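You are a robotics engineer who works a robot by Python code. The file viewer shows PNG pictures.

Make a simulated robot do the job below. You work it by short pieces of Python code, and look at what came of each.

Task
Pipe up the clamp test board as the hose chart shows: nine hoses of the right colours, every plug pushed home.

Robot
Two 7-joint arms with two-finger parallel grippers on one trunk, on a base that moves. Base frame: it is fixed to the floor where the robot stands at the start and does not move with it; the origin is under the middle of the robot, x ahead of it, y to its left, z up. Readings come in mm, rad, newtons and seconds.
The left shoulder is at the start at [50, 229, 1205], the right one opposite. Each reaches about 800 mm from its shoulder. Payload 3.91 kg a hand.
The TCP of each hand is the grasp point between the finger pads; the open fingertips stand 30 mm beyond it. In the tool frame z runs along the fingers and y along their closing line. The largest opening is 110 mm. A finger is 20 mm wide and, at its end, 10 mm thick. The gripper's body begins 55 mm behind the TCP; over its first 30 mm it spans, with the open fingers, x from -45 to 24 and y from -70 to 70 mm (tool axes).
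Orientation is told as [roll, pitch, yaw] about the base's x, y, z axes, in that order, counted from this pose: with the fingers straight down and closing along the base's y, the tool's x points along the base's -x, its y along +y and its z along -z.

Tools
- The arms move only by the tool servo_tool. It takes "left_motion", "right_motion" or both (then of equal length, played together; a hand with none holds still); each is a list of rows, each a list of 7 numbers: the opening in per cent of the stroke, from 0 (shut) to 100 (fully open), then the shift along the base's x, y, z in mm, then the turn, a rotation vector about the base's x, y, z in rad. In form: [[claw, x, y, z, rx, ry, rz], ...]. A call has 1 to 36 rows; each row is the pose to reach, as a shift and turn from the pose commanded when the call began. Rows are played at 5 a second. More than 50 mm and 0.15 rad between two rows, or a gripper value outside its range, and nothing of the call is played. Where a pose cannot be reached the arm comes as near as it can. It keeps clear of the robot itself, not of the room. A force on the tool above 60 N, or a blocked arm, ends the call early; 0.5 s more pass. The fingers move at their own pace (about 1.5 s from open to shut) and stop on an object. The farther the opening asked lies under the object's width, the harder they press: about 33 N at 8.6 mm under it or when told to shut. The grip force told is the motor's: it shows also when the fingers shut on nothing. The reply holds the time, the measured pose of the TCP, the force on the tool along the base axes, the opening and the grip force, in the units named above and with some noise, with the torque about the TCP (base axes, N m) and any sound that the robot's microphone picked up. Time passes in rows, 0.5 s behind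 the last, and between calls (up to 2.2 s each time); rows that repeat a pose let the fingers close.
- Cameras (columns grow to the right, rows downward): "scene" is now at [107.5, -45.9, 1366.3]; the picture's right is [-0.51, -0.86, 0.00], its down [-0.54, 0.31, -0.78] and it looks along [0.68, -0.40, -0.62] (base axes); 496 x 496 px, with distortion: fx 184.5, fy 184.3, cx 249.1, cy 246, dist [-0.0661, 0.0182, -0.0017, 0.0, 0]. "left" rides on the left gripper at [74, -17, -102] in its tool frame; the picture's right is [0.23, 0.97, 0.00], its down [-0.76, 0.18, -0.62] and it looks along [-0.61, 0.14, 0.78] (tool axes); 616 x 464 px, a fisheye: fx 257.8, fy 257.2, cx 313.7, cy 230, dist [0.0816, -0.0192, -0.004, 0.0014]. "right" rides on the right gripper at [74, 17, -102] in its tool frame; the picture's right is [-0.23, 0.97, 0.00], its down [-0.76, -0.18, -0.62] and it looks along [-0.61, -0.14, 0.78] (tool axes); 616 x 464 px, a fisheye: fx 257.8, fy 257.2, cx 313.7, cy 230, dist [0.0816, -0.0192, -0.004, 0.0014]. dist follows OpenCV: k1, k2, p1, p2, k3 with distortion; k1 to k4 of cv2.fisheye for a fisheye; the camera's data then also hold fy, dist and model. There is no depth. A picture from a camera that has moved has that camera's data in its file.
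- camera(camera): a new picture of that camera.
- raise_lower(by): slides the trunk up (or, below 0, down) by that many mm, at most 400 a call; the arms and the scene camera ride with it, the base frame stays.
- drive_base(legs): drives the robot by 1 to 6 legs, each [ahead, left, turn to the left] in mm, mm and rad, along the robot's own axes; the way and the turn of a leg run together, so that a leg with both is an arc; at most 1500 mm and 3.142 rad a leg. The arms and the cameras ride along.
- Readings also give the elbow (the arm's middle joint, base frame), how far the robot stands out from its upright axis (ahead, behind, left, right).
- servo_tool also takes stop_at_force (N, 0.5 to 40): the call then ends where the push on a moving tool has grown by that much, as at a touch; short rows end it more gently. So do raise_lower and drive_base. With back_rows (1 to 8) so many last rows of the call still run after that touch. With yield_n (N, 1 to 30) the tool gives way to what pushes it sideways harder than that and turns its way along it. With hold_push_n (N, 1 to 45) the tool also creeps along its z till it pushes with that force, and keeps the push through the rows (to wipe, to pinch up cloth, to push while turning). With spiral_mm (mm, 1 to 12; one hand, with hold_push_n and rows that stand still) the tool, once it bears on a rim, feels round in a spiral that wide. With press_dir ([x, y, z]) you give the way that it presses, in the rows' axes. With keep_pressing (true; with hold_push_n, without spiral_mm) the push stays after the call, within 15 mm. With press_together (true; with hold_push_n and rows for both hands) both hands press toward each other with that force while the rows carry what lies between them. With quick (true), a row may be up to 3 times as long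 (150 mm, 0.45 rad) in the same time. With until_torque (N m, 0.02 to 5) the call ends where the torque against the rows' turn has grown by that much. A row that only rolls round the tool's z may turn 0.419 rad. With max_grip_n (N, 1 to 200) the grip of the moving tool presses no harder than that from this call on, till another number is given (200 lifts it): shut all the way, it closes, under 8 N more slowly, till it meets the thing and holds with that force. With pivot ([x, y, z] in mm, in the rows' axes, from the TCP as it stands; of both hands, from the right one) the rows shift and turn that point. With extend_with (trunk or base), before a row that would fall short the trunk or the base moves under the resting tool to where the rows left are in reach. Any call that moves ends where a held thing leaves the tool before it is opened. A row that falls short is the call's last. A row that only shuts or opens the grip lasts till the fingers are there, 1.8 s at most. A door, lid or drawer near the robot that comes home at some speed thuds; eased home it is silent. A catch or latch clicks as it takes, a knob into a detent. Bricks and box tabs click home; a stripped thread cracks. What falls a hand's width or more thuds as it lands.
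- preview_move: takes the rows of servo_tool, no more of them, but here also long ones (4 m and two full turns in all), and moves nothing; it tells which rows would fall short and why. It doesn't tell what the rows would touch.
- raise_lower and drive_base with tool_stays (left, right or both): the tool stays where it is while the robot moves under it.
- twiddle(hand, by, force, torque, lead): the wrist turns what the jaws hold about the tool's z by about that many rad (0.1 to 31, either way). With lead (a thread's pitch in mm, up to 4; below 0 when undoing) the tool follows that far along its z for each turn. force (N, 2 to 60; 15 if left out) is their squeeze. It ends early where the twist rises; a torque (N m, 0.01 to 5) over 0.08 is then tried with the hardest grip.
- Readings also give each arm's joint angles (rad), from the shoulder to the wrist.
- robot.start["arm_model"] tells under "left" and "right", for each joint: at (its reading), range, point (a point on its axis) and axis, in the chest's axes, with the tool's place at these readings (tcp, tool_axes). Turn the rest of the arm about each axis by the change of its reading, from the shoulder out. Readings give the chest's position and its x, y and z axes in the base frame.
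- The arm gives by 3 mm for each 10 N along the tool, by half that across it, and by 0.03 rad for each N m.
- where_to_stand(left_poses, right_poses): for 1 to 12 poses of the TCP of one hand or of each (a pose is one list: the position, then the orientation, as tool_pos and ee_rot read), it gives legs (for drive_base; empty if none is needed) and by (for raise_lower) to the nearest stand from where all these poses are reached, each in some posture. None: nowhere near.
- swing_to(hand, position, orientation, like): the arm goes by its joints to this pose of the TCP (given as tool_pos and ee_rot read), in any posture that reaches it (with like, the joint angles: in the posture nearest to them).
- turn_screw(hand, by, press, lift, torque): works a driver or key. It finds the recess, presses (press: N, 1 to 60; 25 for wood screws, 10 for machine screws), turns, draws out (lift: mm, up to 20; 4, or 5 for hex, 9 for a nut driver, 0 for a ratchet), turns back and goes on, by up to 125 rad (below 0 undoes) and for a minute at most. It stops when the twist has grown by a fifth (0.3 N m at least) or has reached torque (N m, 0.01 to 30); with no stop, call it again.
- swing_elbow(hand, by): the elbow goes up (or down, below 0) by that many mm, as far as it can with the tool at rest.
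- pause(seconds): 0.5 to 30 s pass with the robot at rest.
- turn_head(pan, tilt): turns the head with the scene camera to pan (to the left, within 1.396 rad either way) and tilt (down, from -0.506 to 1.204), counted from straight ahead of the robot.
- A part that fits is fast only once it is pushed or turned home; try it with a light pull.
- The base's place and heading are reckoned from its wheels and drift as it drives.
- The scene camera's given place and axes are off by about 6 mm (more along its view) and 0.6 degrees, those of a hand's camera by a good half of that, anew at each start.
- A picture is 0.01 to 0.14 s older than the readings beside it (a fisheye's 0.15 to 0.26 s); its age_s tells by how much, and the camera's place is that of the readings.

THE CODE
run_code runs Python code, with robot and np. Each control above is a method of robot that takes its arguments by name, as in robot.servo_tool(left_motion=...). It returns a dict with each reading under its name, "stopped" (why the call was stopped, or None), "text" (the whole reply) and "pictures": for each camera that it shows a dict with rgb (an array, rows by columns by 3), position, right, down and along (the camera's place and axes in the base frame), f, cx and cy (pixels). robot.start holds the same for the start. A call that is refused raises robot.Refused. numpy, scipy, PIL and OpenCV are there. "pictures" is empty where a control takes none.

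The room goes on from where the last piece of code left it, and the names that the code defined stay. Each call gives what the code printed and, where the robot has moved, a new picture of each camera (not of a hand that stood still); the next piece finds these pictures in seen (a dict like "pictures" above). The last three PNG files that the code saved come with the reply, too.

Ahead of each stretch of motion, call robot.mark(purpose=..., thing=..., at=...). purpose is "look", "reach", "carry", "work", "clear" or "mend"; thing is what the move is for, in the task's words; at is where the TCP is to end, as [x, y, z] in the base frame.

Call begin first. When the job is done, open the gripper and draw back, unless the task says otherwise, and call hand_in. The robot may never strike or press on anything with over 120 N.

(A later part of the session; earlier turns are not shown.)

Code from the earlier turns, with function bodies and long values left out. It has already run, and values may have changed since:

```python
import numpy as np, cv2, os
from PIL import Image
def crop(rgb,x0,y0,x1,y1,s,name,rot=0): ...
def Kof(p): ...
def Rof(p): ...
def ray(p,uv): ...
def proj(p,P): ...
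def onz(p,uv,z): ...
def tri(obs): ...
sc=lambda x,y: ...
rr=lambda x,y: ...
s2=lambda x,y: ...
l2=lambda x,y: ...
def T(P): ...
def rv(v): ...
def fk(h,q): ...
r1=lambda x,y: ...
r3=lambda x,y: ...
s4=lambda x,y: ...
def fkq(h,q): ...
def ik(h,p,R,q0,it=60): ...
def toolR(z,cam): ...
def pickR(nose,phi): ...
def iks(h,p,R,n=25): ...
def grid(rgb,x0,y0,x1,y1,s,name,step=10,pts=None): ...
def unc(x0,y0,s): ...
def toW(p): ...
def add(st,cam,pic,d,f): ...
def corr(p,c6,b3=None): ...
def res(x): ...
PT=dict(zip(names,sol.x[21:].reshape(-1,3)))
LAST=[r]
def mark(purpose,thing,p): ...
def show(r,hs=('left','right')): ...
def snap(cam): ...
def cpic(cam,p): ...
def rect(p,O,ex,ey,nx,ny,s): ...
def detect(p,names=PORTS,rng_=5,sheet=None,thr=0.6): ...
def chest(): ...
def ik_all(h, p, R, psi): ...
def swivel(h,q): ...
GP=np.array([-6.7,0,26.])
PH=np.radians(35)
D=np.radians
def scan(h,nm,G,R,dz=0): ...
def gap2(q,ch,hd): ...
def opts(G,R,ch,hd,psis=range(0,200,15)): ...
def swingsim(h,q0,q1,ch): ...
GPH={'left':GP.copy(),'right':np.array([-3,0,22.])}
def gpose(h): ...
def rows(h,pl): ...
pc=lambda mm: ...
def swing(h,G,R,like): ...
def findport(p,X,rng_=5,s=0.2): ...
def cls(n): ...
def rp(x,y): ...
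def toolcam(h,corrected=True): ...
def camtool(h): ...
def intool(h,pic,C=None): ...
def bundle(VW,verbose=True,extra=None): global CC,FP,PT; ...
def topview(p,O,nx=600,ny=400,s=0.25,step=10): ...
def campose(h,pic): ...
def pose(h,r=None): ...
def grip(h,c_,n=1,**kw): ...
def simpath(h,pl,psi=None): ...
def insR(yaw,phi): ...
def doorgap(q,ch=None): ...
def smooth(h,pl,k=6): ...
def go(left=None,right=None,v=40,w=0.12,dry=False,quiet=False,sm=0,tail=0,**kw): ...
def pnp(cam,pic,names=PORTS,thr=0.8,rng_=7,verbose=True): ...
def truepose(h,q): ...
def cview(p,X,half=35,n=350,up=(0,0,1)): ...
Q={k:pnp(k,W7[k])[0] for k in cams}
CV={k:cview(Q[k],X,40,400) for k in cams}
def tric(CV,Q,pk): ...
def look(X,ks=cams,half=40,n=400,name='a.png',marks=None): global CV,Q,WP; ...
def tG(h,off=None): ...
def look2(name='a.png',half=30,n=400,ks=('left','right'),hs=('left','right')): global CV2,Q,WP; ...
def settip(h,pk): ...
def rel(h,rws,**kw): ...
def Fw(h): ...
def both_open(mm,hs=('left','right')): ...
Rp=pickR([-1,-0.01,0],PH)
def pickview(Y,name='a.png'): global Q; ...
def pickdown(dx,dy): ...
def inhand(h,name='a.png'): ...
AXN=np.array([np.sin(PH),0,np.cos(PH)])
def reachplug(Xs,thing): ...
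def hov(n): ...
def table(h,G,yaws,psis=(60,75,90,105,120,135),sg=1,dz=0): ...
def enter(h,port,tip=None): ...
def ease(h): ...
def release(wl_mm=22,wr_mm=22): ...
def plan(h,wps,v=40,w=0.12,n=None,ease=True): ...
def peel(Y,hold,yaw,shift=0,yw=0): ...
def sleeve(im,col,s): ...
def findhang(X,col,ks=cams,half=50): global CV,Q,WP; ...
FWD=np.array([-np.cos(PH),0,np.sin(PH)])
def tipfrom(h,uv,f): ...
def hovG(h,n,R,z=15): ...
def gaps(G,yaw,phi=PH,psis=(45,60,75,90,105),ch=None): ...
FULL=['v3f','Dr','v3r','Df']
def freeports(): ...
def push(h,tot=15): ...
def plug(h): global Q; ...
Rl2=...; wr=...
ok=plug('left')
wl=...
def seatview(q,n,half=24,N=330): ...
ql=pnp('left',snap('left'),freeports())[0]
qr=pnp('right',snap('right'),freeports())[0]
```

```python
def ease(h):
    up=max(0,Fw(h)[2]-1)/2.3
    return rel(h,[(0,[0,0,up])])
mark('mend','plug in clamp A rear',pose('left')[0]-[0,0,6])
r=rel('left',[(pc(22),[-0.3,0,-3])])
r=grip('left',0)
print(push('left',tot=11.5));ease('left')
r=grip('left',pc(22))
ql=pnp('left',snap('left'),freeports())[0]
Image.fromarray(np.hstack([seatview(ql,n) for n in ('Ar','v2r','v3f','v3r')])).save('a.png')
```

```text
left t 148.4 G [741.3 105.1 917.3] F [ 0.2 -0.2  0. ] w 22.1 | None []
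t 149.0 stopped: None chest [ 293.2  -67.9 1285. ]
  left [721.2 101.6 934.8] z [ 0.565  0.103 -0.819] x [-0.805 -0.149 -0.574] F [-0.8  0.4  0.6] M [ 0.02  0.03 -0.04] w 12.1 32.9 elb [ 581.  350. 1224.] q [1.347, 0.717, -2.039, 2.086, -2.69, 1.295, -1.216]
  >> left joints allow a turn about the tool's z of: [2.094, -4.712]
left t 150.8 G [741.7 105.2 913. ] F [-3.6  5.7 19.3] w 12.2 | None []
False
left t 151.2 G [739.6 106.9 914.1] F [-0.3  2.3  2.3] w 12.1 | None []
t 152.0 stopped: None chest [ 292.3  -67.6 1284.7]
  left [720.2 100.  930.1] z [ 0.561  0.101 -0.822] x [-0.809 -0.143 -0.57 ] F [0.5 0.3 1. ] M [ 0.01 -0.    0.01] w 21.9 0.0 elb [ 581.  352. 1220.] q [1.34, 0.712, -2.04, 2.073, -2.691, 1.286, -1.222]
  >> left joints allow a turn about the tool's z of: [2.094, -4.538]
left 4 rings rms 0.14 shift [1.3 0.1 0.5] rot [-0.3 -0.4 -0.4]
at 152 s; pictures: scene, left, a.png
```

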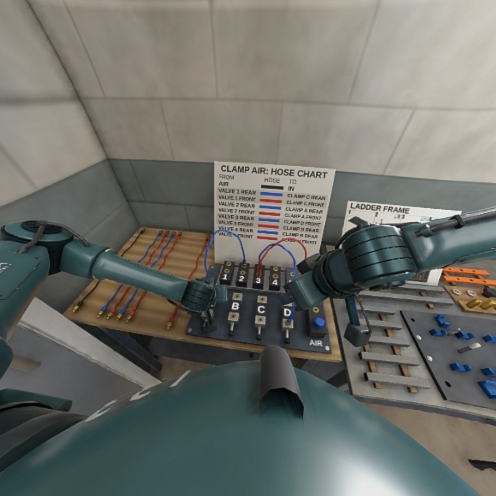

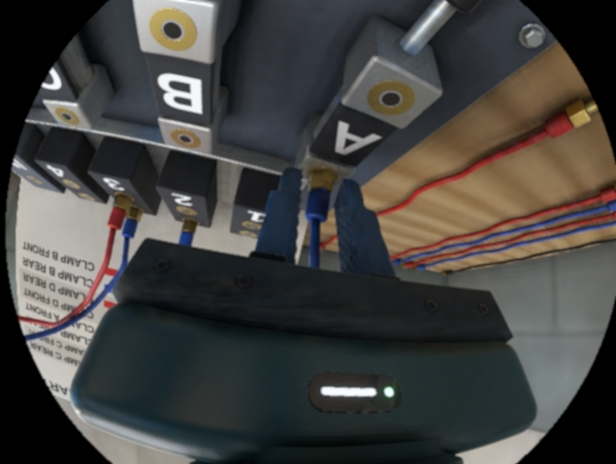

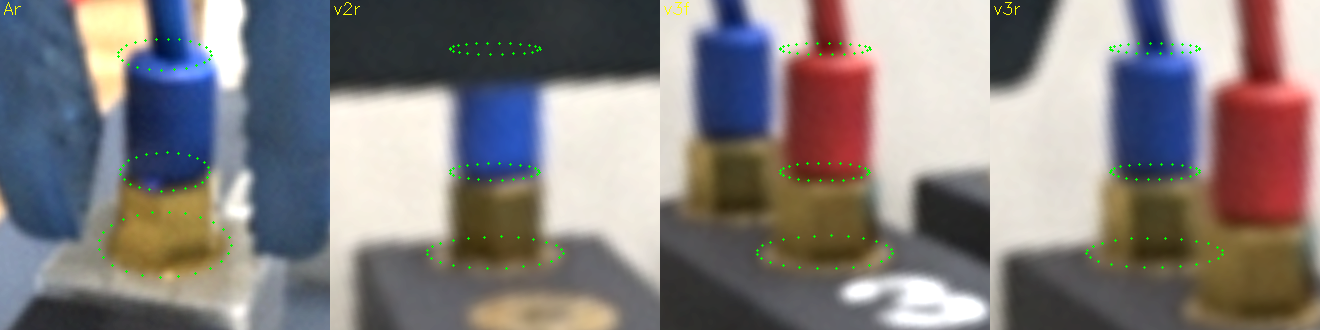

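```python
Gl,Rl=gpose('left')
wl=[(Gl-Rl[:,2]*50,Rl,pc(22)),([665,110,990],insR(D(15),D(5)),pc(22)),([648,165,980],insR(D(0),D(-30)),pc(22)),([643,222,915],Rp,pc(22)),([640,225,878],Rp,pc(22))]
go(left=wl,dry=True)
mark('reach','red hose plug',np.array([640,225,878])-Rp@GP)
r=go(left=wl,tail=1)
pickview(225)
grid(snap('scene')['rgb'],190,190,350,360,5,'b.png')
```

```text
17 rows every row is in reach
  gaps {60: 150, 75: 125, 90: 114}
t 156.0 stopped: None chest [ 292.3  -67.6 1284.6]
  left [657.1 227.2 897.8] z [-0.816 -0.011 -0.578] x [-0.578 -0.011  0.816] F [-1.1  0.3 -0.3] M [ 0.02 -0.04 -0.03] w 21.9 0.0 elb [ 587.  319. 1181.] q [1.201, 0.609, -1.916, 1.033, -1.155, 1.813, -2.738]
  >> left joints allow a turn about the tool's z of: [0.175, -5.934]
   left G [639.7 227.  877.3] aim [640 225 878] psi 70
   doorgap 185
at 156 s; pictures: scene, left, a.png, b.png
```

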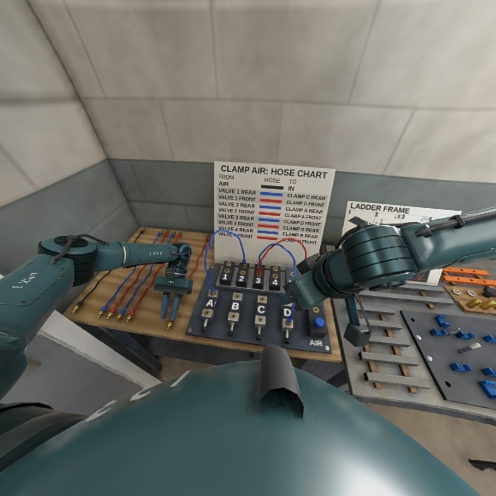

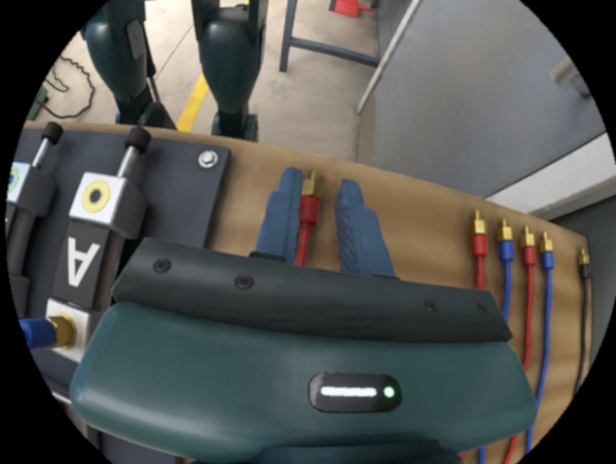

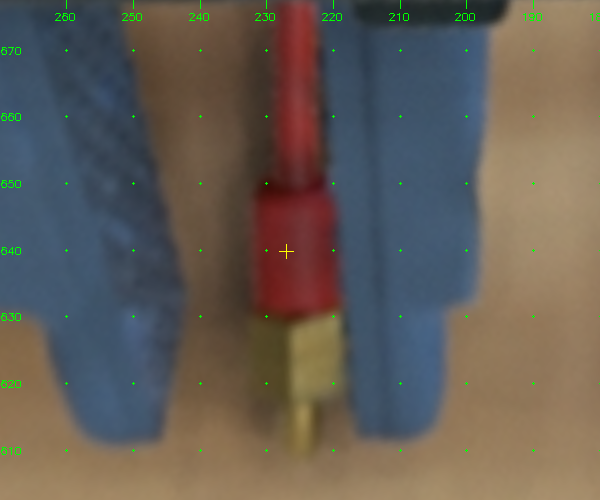

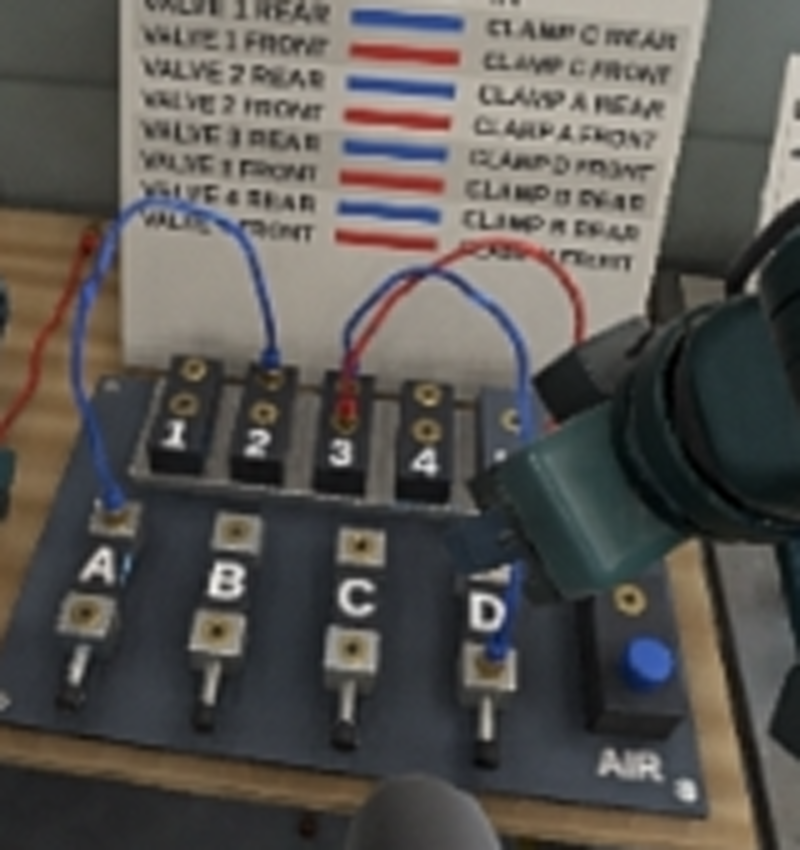

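```python
r=pickdown(0,-1.7)
def peel(Y,hold,yaw,shift=0,yw=0):
    Yf=Y+14;Xe=950+108*(1-np.cos(D(yw)));Ye=Yf-108*np.sin(D(yw))
    return [([662,Y+1-shift*.3,964],insR(D(0),D(-45)),0),([734,Y+4-shift,1085],insR(D(0),D(-20)),0),([843,Y+8-shift,1160],insR(D(yw*.6),D(10)),0),
            ([Xe,Ye,1185],insR(D(yw),PH),0),([Xe,Ye,1245],insR(D(yw),PH),0,4),([825,225,1450],insR(D(-8),PH),0),(hold,insR(D(yaw),PH),0)]
if r['stopped']:
    r=grip('left',0);inhand('left')
    wl=peel(225,[740,85,1490],-32)
    wr=[([690,-85,1160],insR(D(42),D(30)),pc(50)),([763,-30,1173],insR(D(45),PH),pc(50))]
    go(left=wl,right=wr,sm=6,v=42,dry=True)
```

```text
left t 158.2 G [638.2 224.  855.5] F [0.3 1.  0.4] w 21.9 | stopped in row 7 (left hand): the force on the tool changed by as much as was asked; the commanded pose now lies on the row's line, as far along as the tool got []
t 159.0 stopped: None chest [ 292.5  -67.6 1284.6]
  left [656.4 224.7 878.8] z [-0.815 -0.012 -0.579] x [-0.579 -0.01   0.815] F [0.1 0.1 0.7] M [0.04 0.02 0.01] w 11.9 33.2 elb [ 592.  315. 1172.] q [1.162, 0.572, -1.915, 0.969, -1.168, 1.796, -2.766]
  >> left joints allow a turn about the tool's z of: [0.175, -5.934]
35 rows every row is in reach
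  gaps {60: 140, 75: 121, 90: 113}
at 159 s; pictures: scene, left, a.png
```

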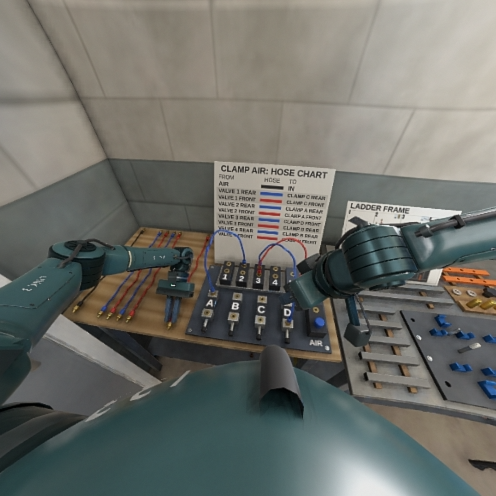

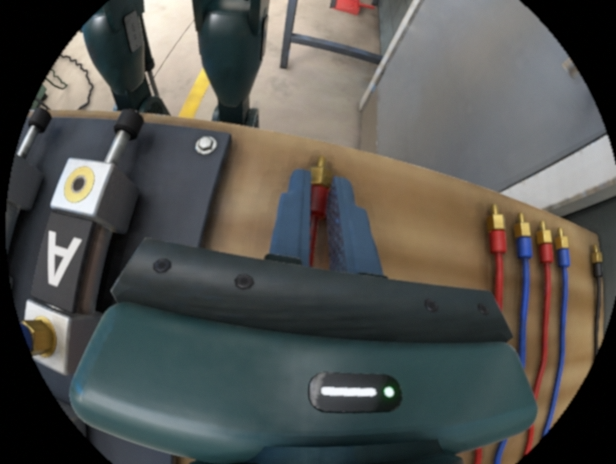

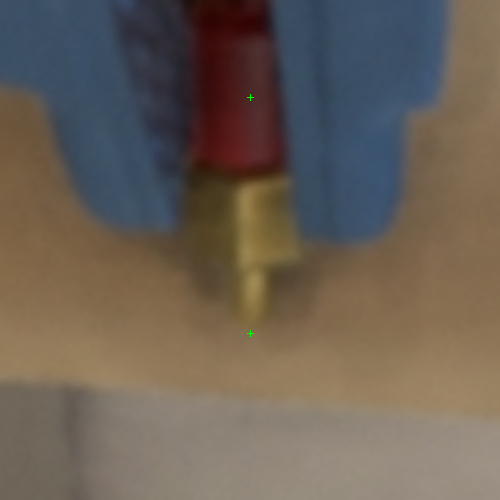

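```python
mark('carry','red hose',wl[-1][0]-wl[-1][1]@GP)
r=go(left=wl,right=wr,sm=6,v=42)
r=robot.pause(seconds=4);LAST[0]=r;print(r['clock'])
Xs=findhang([828,28,1173],'red')
```

```text
t 166.5 stopped: None chest [ 292.4  -67.7 1284.1]
  left [ 724.3   96.5 1509.3] z [ 0.482 -0.3   -0.823] x [-0.697  0.437 -0.568] F [-0.6 -0.  -0.7] M [0.08 0.05 0.02] w 11.9 32.6 elb [ 526.  343. 1457.] q [2.3, 0.693, -1.281, 1.48, -1.239, 1.765, -2.717]
  right [ 752.2  -39.9 1191.4] z [ 0.403  0.405 -0.821] x [-0.58  -0.581 -0.571] F [-0.9  0.2  0.3] M [-0.01 -0.04  0.  ] w 49.5 0.2 elb [ 608. -402. 1408.] q [2.03, 0.414, -1.868, 1.922, 1.494, -0.874, 0.82]
  >> left joints allow a turn about the tool's z of: [0.175, -5.934]
  >> right joints allow a turn about the tool's z of: [2.269, -3.84]
   left G [ 741.5   85.8 1491.7] aim [ 740   85 1490] psi 102
   right G [ 762.8  -29.3 1175.1] aim [ 763  -30 1173] psi 67
   doorgap 162
172.0
['scene', 'left', 'right'] [ 832.8   31.6 1172.6] [array([-0. , -0.4]), array([-0. , -0.5]), array([-0.4, -0.5])]
at 172 s; pictures: scene, right, left, a.png
```

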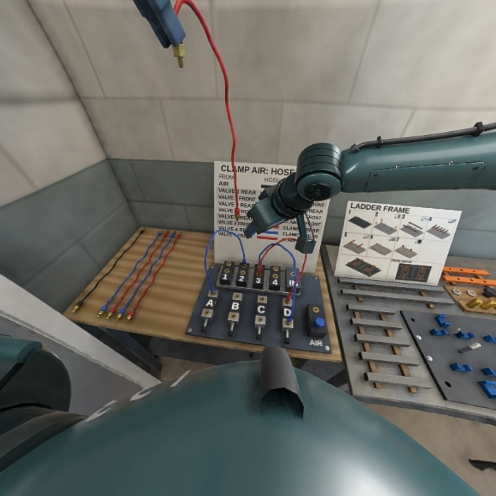

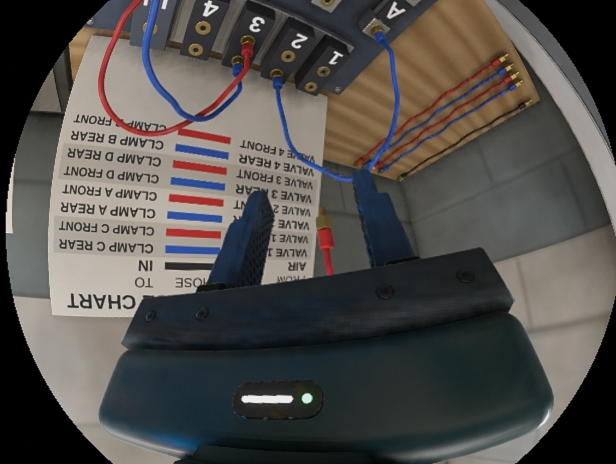

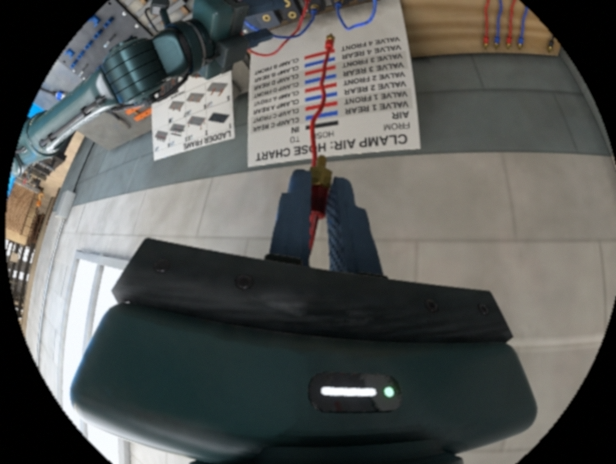

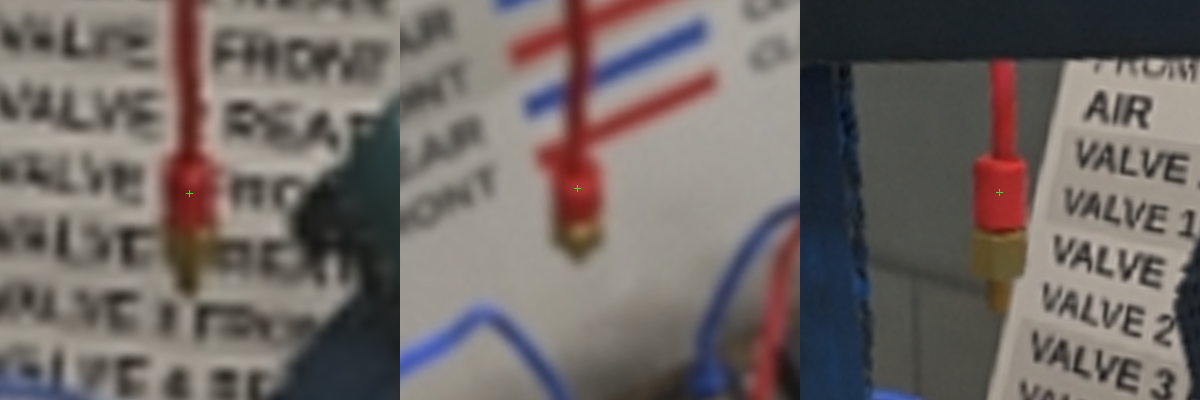

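```python
def take(Xs,thing,col):
    Gt=tG('right');G,R=gpose('right');f=R@FWD
    mark('reach','free plug of the '+thing,Xs-R@GPH['right'])
    r=go(right=[(G+(Xs-Gt)+1.5*f,R,pc(30))],v=25,tail=1,quiet=True)
    look(lambda:tG('right'),ks=['left','right'],n=400,marks=lambda:[tG('right')],name='b.png')
    c_=sleeve(CV['right'][0],col,0.2);print('sleeve in own view',c_)
    if c_ is None or abs(c_[0]-200)>35 or abs(c_[1]-200)>22: return False
    r=grip('right',0)
    look(lambda:tG('right'),ks=['left','right'],half=40,n=560,marks=lambda:[tG('right'),tG('right',GPH['right']+33.5*AXN)])
    return True
print(take(Xs-[0,0,0.5],'red hose','red'))
```

```text
left 1 rings rms 0.01 shift [-0.2  0.4 -0.2] rot [1.1 0.5 0.8]
right 2 rings rms 0.06 shift [ 0.1 -1.5 -0.8] rot [ 1.5 -0.7 -1.4]
sleeve in own view [208. 216.]
t 174.5 stopped: None chest [ 292.5  -67.6 1284.7]
  right [ 823.8   24.7 1187.9] z [ 0.402  0.408 -0.82 ] x [-0.579 -0.581 -0.572] F [-0.1  0.4 -0.5] M [-0.   -0.01 -0.02] w 13.5 32.8 elb [ 634. -328. 1385.] q [1.913, 0.169, -1.831, 1.494, 1.593, -0.878, 0.607]
  >> right joints allow a turn about the tool's z of: [2.443, -3.491]
left 1 rings rms 0.01 shift [-0.1  0.4 -0.3] rot [1.  0.7 0.9]
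right 2 rings rms 0.06 shift [ 0.  -1.4 -0.8] rot [ 1.4 -0.7 -1.3]
True
at 175 s; pictures: scene, right, b.png, a.png
```

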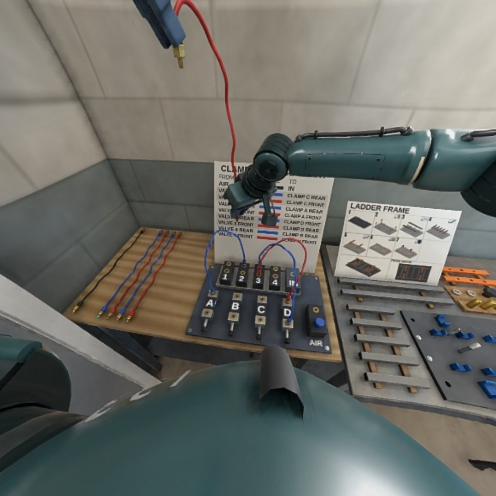

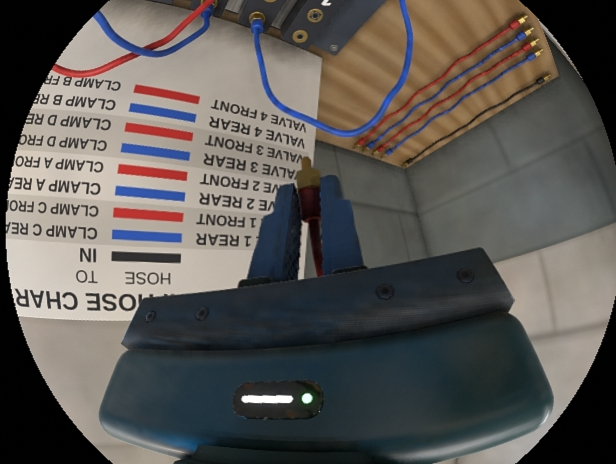

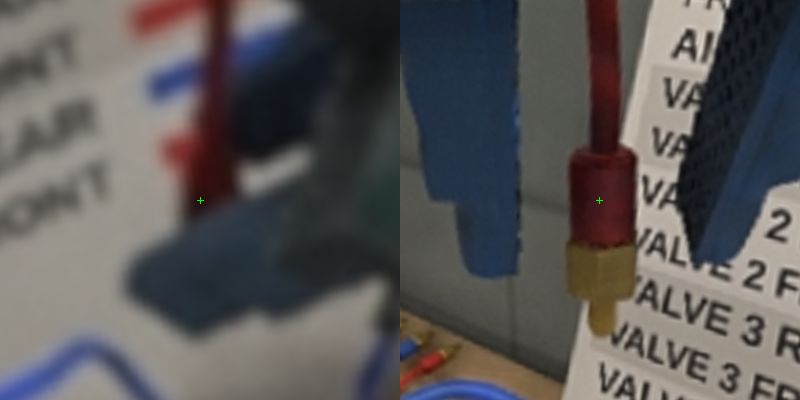

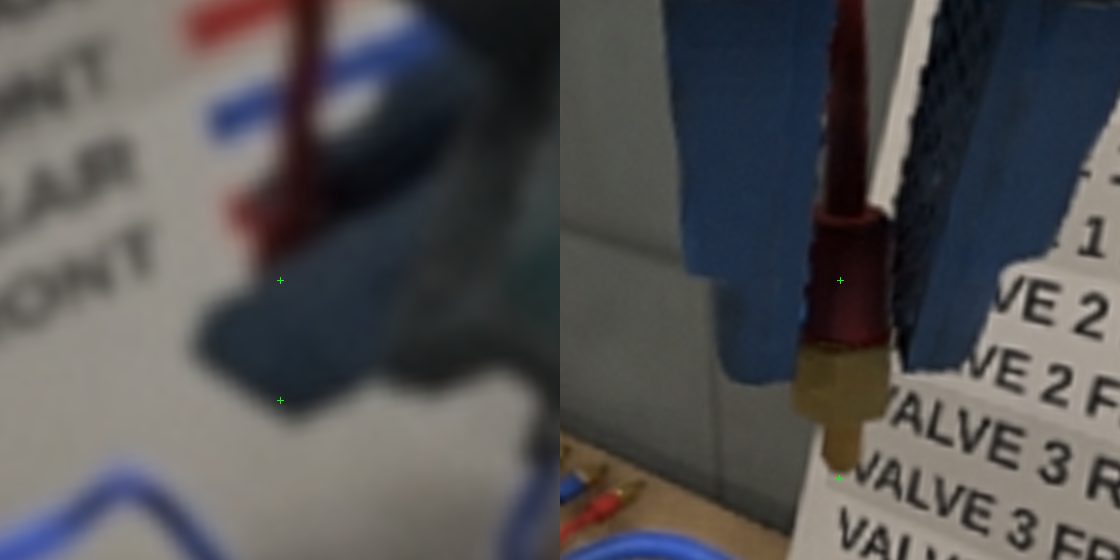

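```python
NT={'left':GP+30.6*AXN,'right':tipfrom('right',CV['right'][1](283,473),-2.6)}
job=dict(left='Af',right='v2f')
Rr=insR(D(5),PH)
wr=[([775,0,1130],insR(D(15),PH),0),([785,0,1015],Rr,0),(hovG('right','v2f',Rr),Rr,0)]
wl=[([730,105,1400],insR(D(-10),PH),0),([730,120,1190],insR(D(12),PH),0)]
go(left=wl,right=wr,v=35,dry=True)
mark('carry','red hose to valve 2 front',wr[-1][0]-Rr@GPH['right'])
r=go(left=wl,right=wr,v=35,tail=1)
look2(n=500,hs=('right',))
```

```text
right tip in tool [16.9 -0.2 45.8] along 30.9
11 rows every row is in reach
  gaps {60: 141, 75: 117, 90: 115}
t 177.5 stopped: None chest [ 292.1  -68.2 1284.9]
  left [ 707.9  117.8 1204.6] z [ 0.562  0.119 -0.819] x [-0.802 -0.165 -0.574] F [-0.4 -0.3  0. ] M [ 0.02  0.05 -0.04] w 11.9 33.5 elb [ 538.  387. 1367.] q [1.995, 0.885, -1.721, 2.332, -1.866, 1.562, -1.499]
  right [823.8  14.8 973.8] z [ 0.569  0.047 -0.821] x [-0.818 -0.075 -0.571] F [ 0.1 -0.3  0.3] M [-0.02  0.02 -0.01] w 13.5 32.2 elb [ 649. -244. 1289.] q [1.621, -0.127, -2.169, 1.34, 1.049, -0.965, 1.721]
  >> left joints allow a turn about the tool's z of: [1.571, -4.712]
  >> right joints allow a turn about the tool's z of: [2.269, -4.887]
   left G [ 727.9  122.  1187.2] aim [ 730  120 1190] psi 80
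   right G [838.7  16.1 957.5] aim [837.2  17.7 958.2] psi 60
   doorgap 119
left 2 rings rms 0.02 shift [ 0.8 -1.1  0.4] rot [-0.6 -1.4 -1.3]
right 6 rings rms 0.1 shift [-0.9 -2.  -0. ] rot [-1.2  0.4  0.1]
right tip [835.3  13.5 926.7] port [834.7  17.3 912.3]
at 178 s; pictures: scene, right, left, a.png
```

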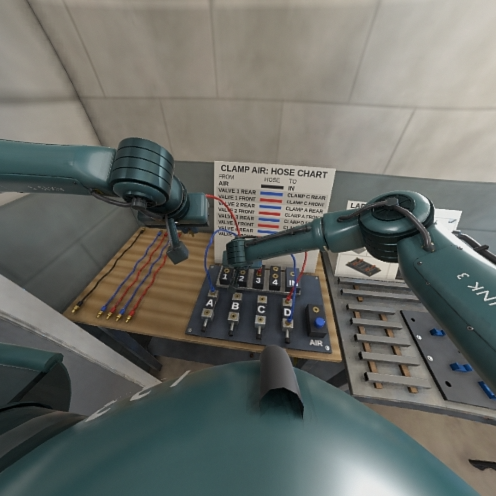

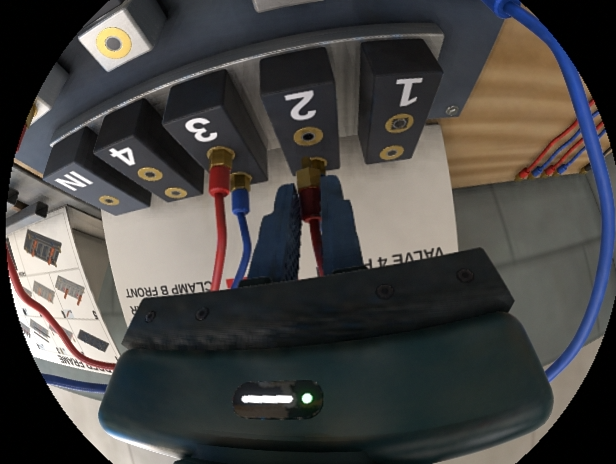

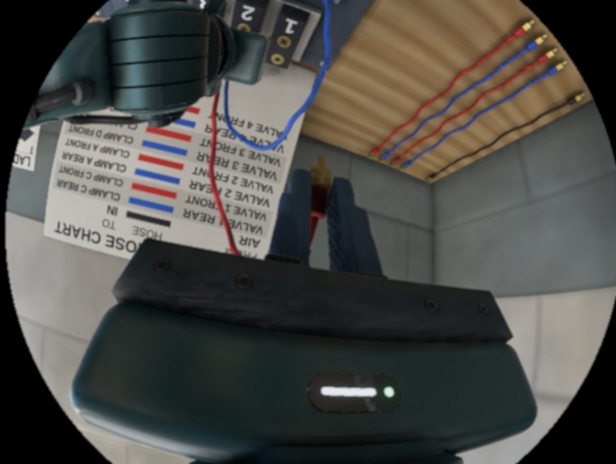

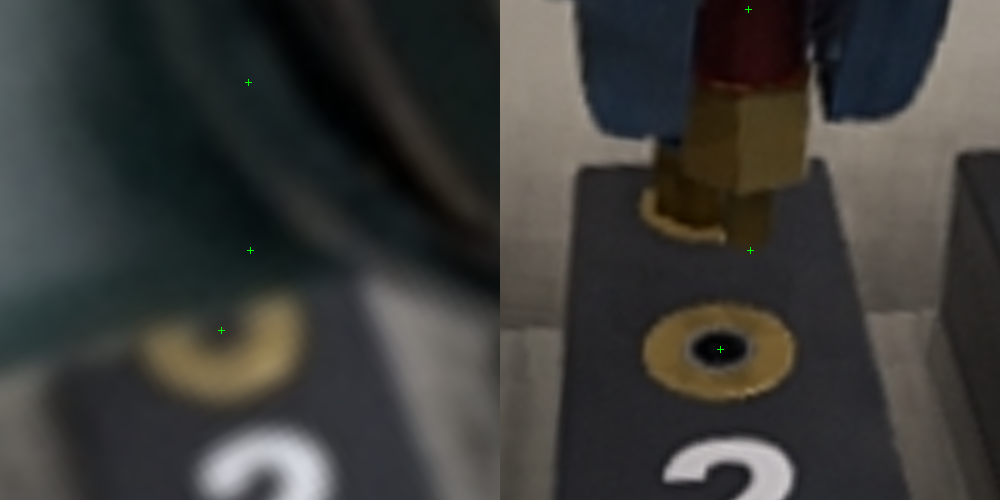

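```python
ok=plug('right');print(ok)
if ok:
    mark('clear','red hose',[650,-110,1110]);r=grip('right',pc(22))
q=pnp('right',snap('right'),freeports())[0]
Image.fromarray(np.hstack([seatview(q,n) for n in ('v2f','v3f','v3r')])).save('a.png')
```

```text
right 6 rings rms 0.1 shift [-0.9 -2.  -0. ] rot [-1.2  0.4  0.3]
right t 179.1 G [837.9  20.  940. ] F [-0.1 -1.3  4.2] w 13.4 | None []
depth by reading 3.1
right 5 rings rms 0.14 shift [ 0.1 -3.2 -0.1] rot [ 0.8  5.2 -0.7]
  tip off by [ 0.8 -0.3 -3.4]
right t 180.0 G [837.6  20.2 936.6] F [-1.2 -1.2  4.8] w 13.6 | None []
False
right 5 rings rms 0.12 shift [ 0.  -2.5  1.3] rot [-2.4  0.3  0.4]
at 180 s; pictures: scene, right, a.png
```

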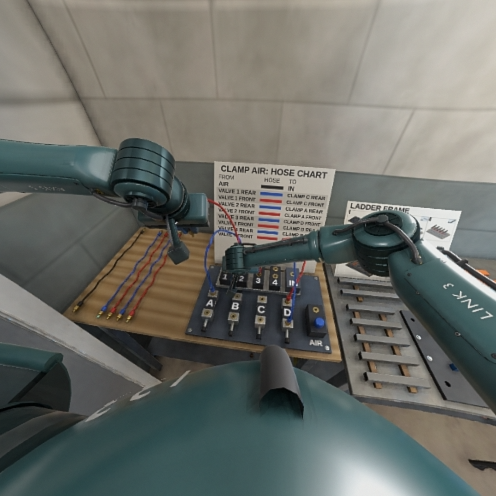

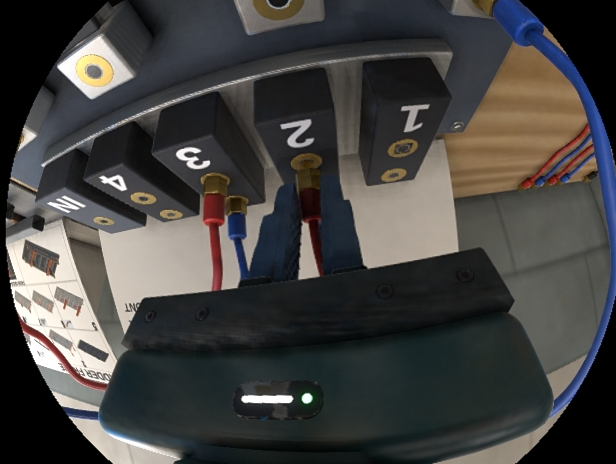

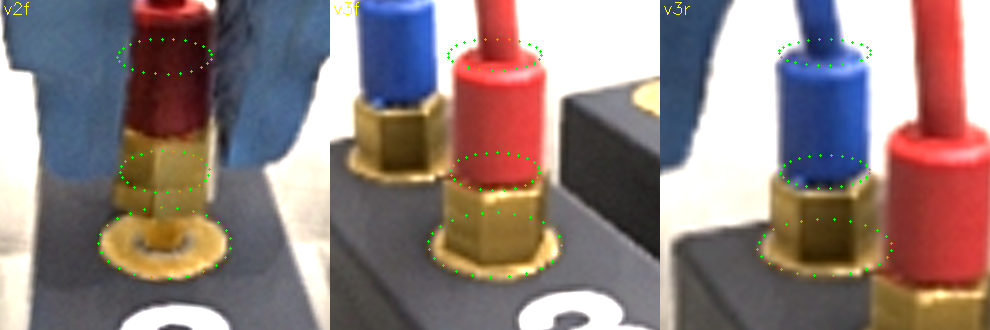

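```python
def ownview(h,pic):
    t=intool(h,pic);im,back,fwd=cview(t,GPH[h]+12*AXN,32,560,up=-AXN)
    im=np.clip(im.astype(np.float32)*1.8,0,255).astype(np.uint8).copy()
    for Y in (NT[h],NT[h]-42*AXN): cv2.drawMarker(im,tuple(int(round(v)) for v in fwd(Y)),(0,255,0),cv2.MARKER_CROSS,7,1)
    return im
Image.fromarray(np.hstack([ownview('right',WP['right']),ownview('right',snap('right'))])).save('a.png')
Q['right']=q;print(tG('right',NT['right'])-PT['v2f'],truepose('right',q)[1]@AXN,LAST[0]['right_ft_torque'])
```

```text
[ 0.6374 -0.2713 -4.9968] [ 0.003  -0.0064 -1.    ] [-0.08, 0.06, 0.01]
at 180 s; pictures: a.png
```

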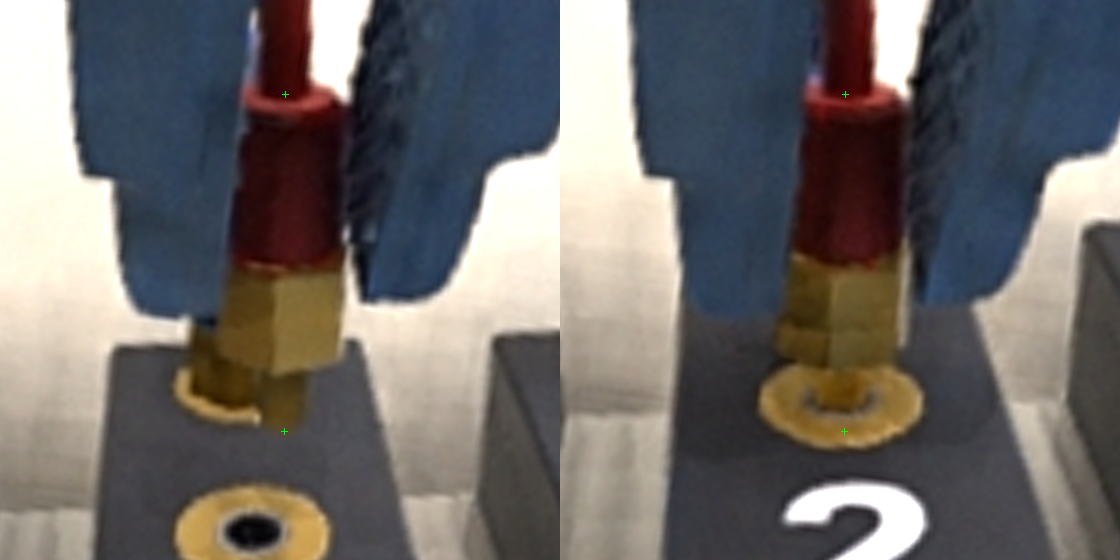

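```python
ok=push('right',tot=13.5);print(ok)
if ok:
    ease('right');FULL.append('v2f')
    mark('clear','red hose',[650,-110,1110]);r=grip('right',pc(22))
q=pnp('right',snap('right'),freeports())[0]
Image.fromarray(np.hstack([seatview(q,n) for n in ('v2f','v3f','v3r')])).save('a.png')
```

```text
right t 181.4 G [836.2  21.  929.9] F [-0.2 -0.8 18.1] w 13.3 | None ['heard: snap']
True
right t 182.1 G [836.8  19.6 931.5] F [1.6 3.8 2.9] w 13.3 | None []
t 183.7 stopped: None chest [ 293.4  -68.4 1285.5]
  right [822.1  18.2 952.6] z [ 0.573  0.052 -0.818] x [-0.815 -0.072 -0.575] F [ 1.1  0.1 -0.6] M [-0.03  0.    0.01] w 21.7 0.0 elb [ 648. -245. 1256.] q [1.508, -0.113, -2.108, 1.293, 0.942, -1.0, 1.698]
  >> right joints allow a turn about the tool's z of: [2.269, -4.887]
right 5 rings rms 0.16 shift [-0.7 -1.6 -3.3] rot [-3.5  0.9  1.2]
at 184 s; pictures: scene, right, a.png
```

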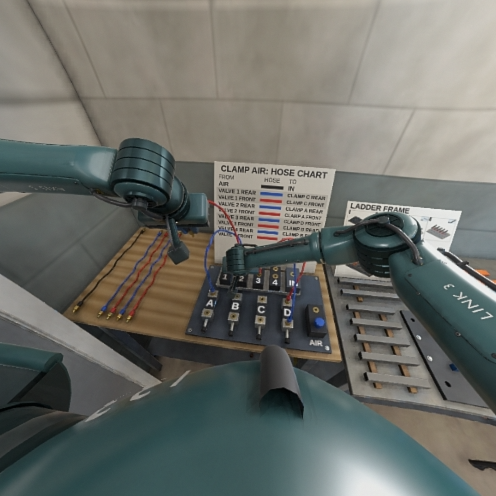

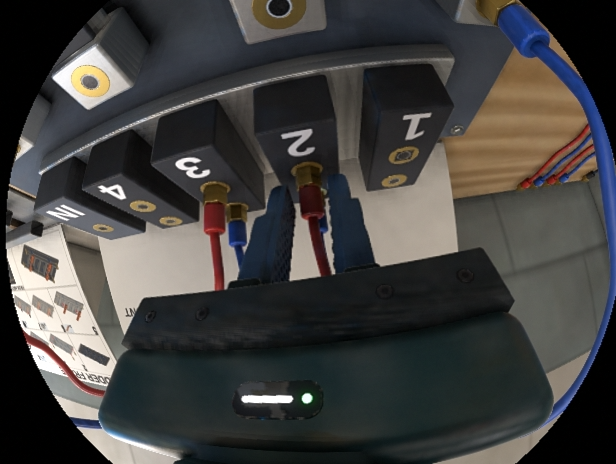

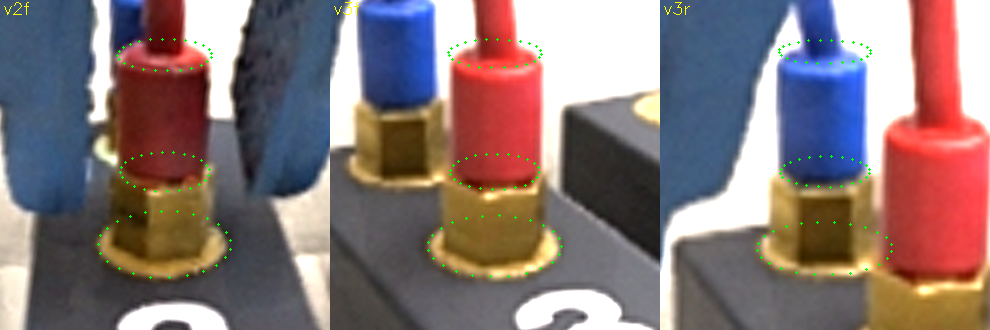

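```python
Gr,Rr=gpose('right');Gl,Rl=gpose('left');Rl2=insR(D(15),PH)
wr=[(Gr+[-35,-3,32],Rr,pc(22)),([735,-20,1020],insR(D(12),PH),pc(30)),([660,-105,1105],insR(D(35),D(25)),pc(50)),([650,-135,1110],insR(D(38),D(25)),pc(50),5)]
wl=[(Gl+[-5,0,-25],Rl,0,5),([705,108,1050],Rl2,0),(hovG('left','Af',Rl2),Rl2,0)]
go(left=wl,right=wr,v=35,dry=True)
mark('carry','red hose to clamp A front',wl[-1][0]-Rl2@GP)
r=go(left=wl,right=wr,v=35,tail=1)
look2(n=500,hs=('left',))
```

```text
15 rows every row is in reach
  gaps {60: 145, 75: 123, 90: 117}
t 187.7 stopped: None chest [ 293.5  -68.4 1285.5]
  left [650.   96.1 958.3] z [ 0.557  0.142 -0.818] x [-0.791 -0.21  -0.575] F [ 0.7  0.4 -0.9] M [ 0.03 -0.   -0.02] w 11.9 32.3 elb [ 592.  341. 1231.] q [1.403, 0.681, -2.145, 2.321, -2.7, 1.515, -0.965]
  right [ 639.8 -141.  1120.6] z [ 0.336  0.256 -0.907] x [-0.718 -0.554 -0.422] F [ 0.4 -0.3 -0.7] M [0.02 0.01 0.  ] w 49.9 0.1 elb [ 570. -474. 1399.] q [2.066, 0.656, -2.026, 2.414, 1.307, -0.99, 1.18]
  >> left joints allow a turn about the tool's z of: [2.443, -4.363]
  >> right joints allow a turn about the tool's z of: [1.92, -4.363]
   left G [669.8 101.2 940.9] aim [668.8 104.5 941.7] psi 79
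   right G [ 649.4 -133.7 1101.9] aim [ 650 -135 1110] psi 67
   doorgap 166
left 5 rings rms 0.06 shift [ 0.5  0.3 -0.9] rot [ 1.9  0.9 -0.7]
right 8 rings rms 0.05 shift [-0.8 -1.8  2.1] rot [-1.1 -0.4 -3. ]
left tip [670.2 101.4 909.1] port [668.8 104.5 896.1]
at 188 s; pictures: scene, right, left, a.png
```

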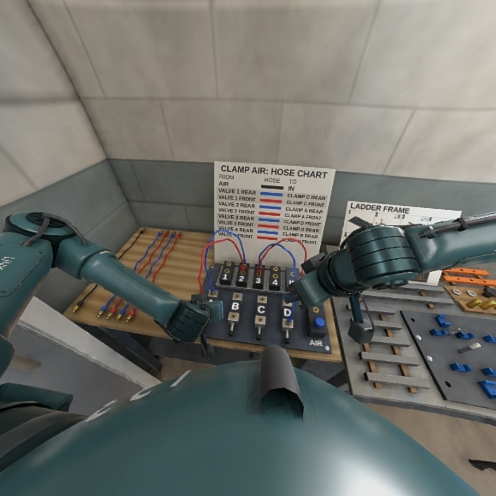

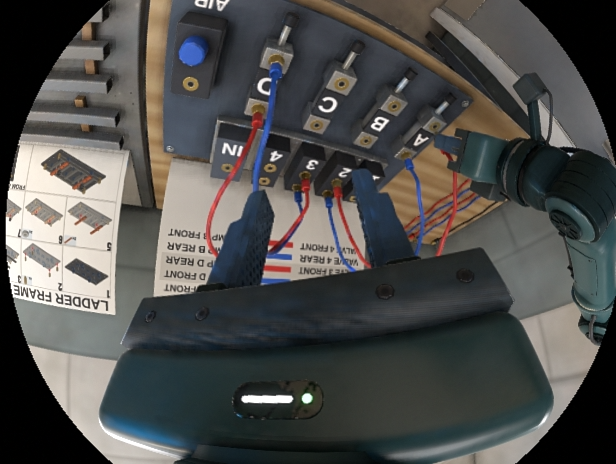

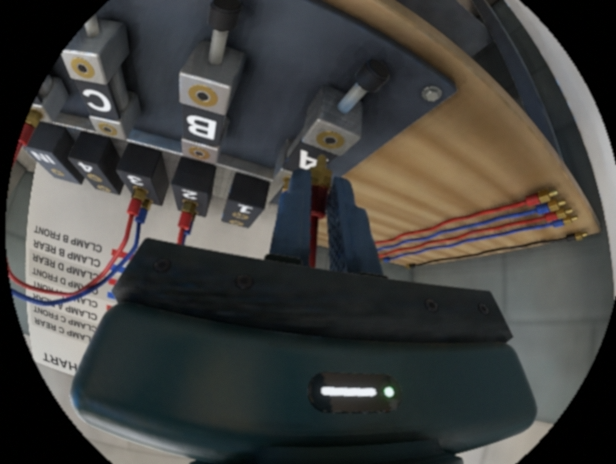

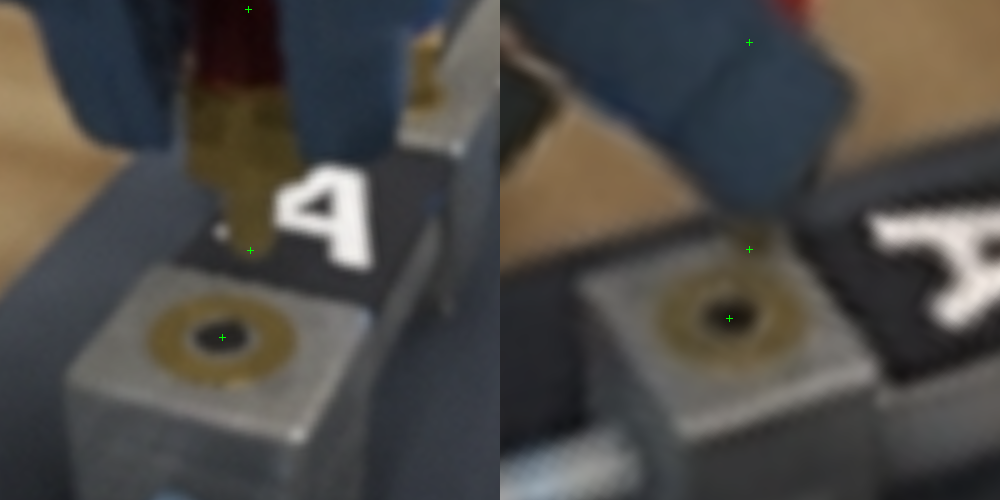

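```python
def plug(h):
    global Q
    Q[h]=pnp(h,snap(h),freeports())[0]
    ok=enter(h,job[h]);tot=15
    if not ok:
        Q[h]=pnp(h,snap(h),[n for n in freeports() if n!=job[h]])[0];d=PT[job[h]]-tG(h,NT[h]);print('  tip off by',(-d).round(1));lat=np.hypot(d[0],d[1])
        if d[2]>4.5 or (d[2]>3 and lat<1.0): ok=True
        elif lat<4:
            dn=6-d[2]
            r=rel(h,[(0,[d[0]*1.1,d[1]*1.1,-0.3]),(0,[d[0]*1.1,d[1]*1.1,-dn/2]),(0,[d[0]*1.1,d[1]*1.1,-dn])],stop_at_force=7)
            ok=r['stopped'] is None and Fw(h)[2]<4
    if ok and push(h,tot):
        ease(h);FULL.append(job[h]);return True
    return False
NT['left']=GP+31.5*AXN
ok=plug('left');print(ok)
if ok:
    mark('clear','red hose',[640,100,985]);r=grip('left',pc(22))
q=pnp('left',snap('left'),freeports())[0]
Image.fromarray(np.hstack([seatview(q,n) for n in ('Af','v2f','v3f')])).save('a.png')
```

```text
left 5 rings rms 0.06 shift [ 0.5  0.3 -0.9] rot [ 1.9  0.9 -0.7]
left t 189.3 G [668.  106.7 925.5] F [ 0.4 -0.1  0.9] w 11.9 | None []
depth by reading 3.3
left t 190.8 G [668.  105.  914.8] F [-1.   0.6 15.1] w 11.9 | None ['heard: snap']
left t 191.2 G [669.  105.2 915.5] F [ 0.9 -2.9  0.3] w 11.9 | None []
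True
t 191.8 stopped: None chest [ 293.3  -66.8 1285.4]
  left [646.8 102.2 932.3] z [ 0.557  0.145 -0.817] x [-0.788 -0.217 -0.576] F [ 0.1 -0.6 -0.5] M [-0.03  0.02  0.  ] w 22.0 0.1 elb [ 584.  343. 1219.] q [1.347, 0.675, -2.178, 2.271, -2.773, 1.487, -0.941]
  >> left joints allow a turn about the tool's z of: [2.443, -4.189]
left 4 rings rms 0.15 shift [ 1.3 -1.   0.3] rot [2.3 0.8 1.2]
at 192 s; pictures: scene, left, a.png
```

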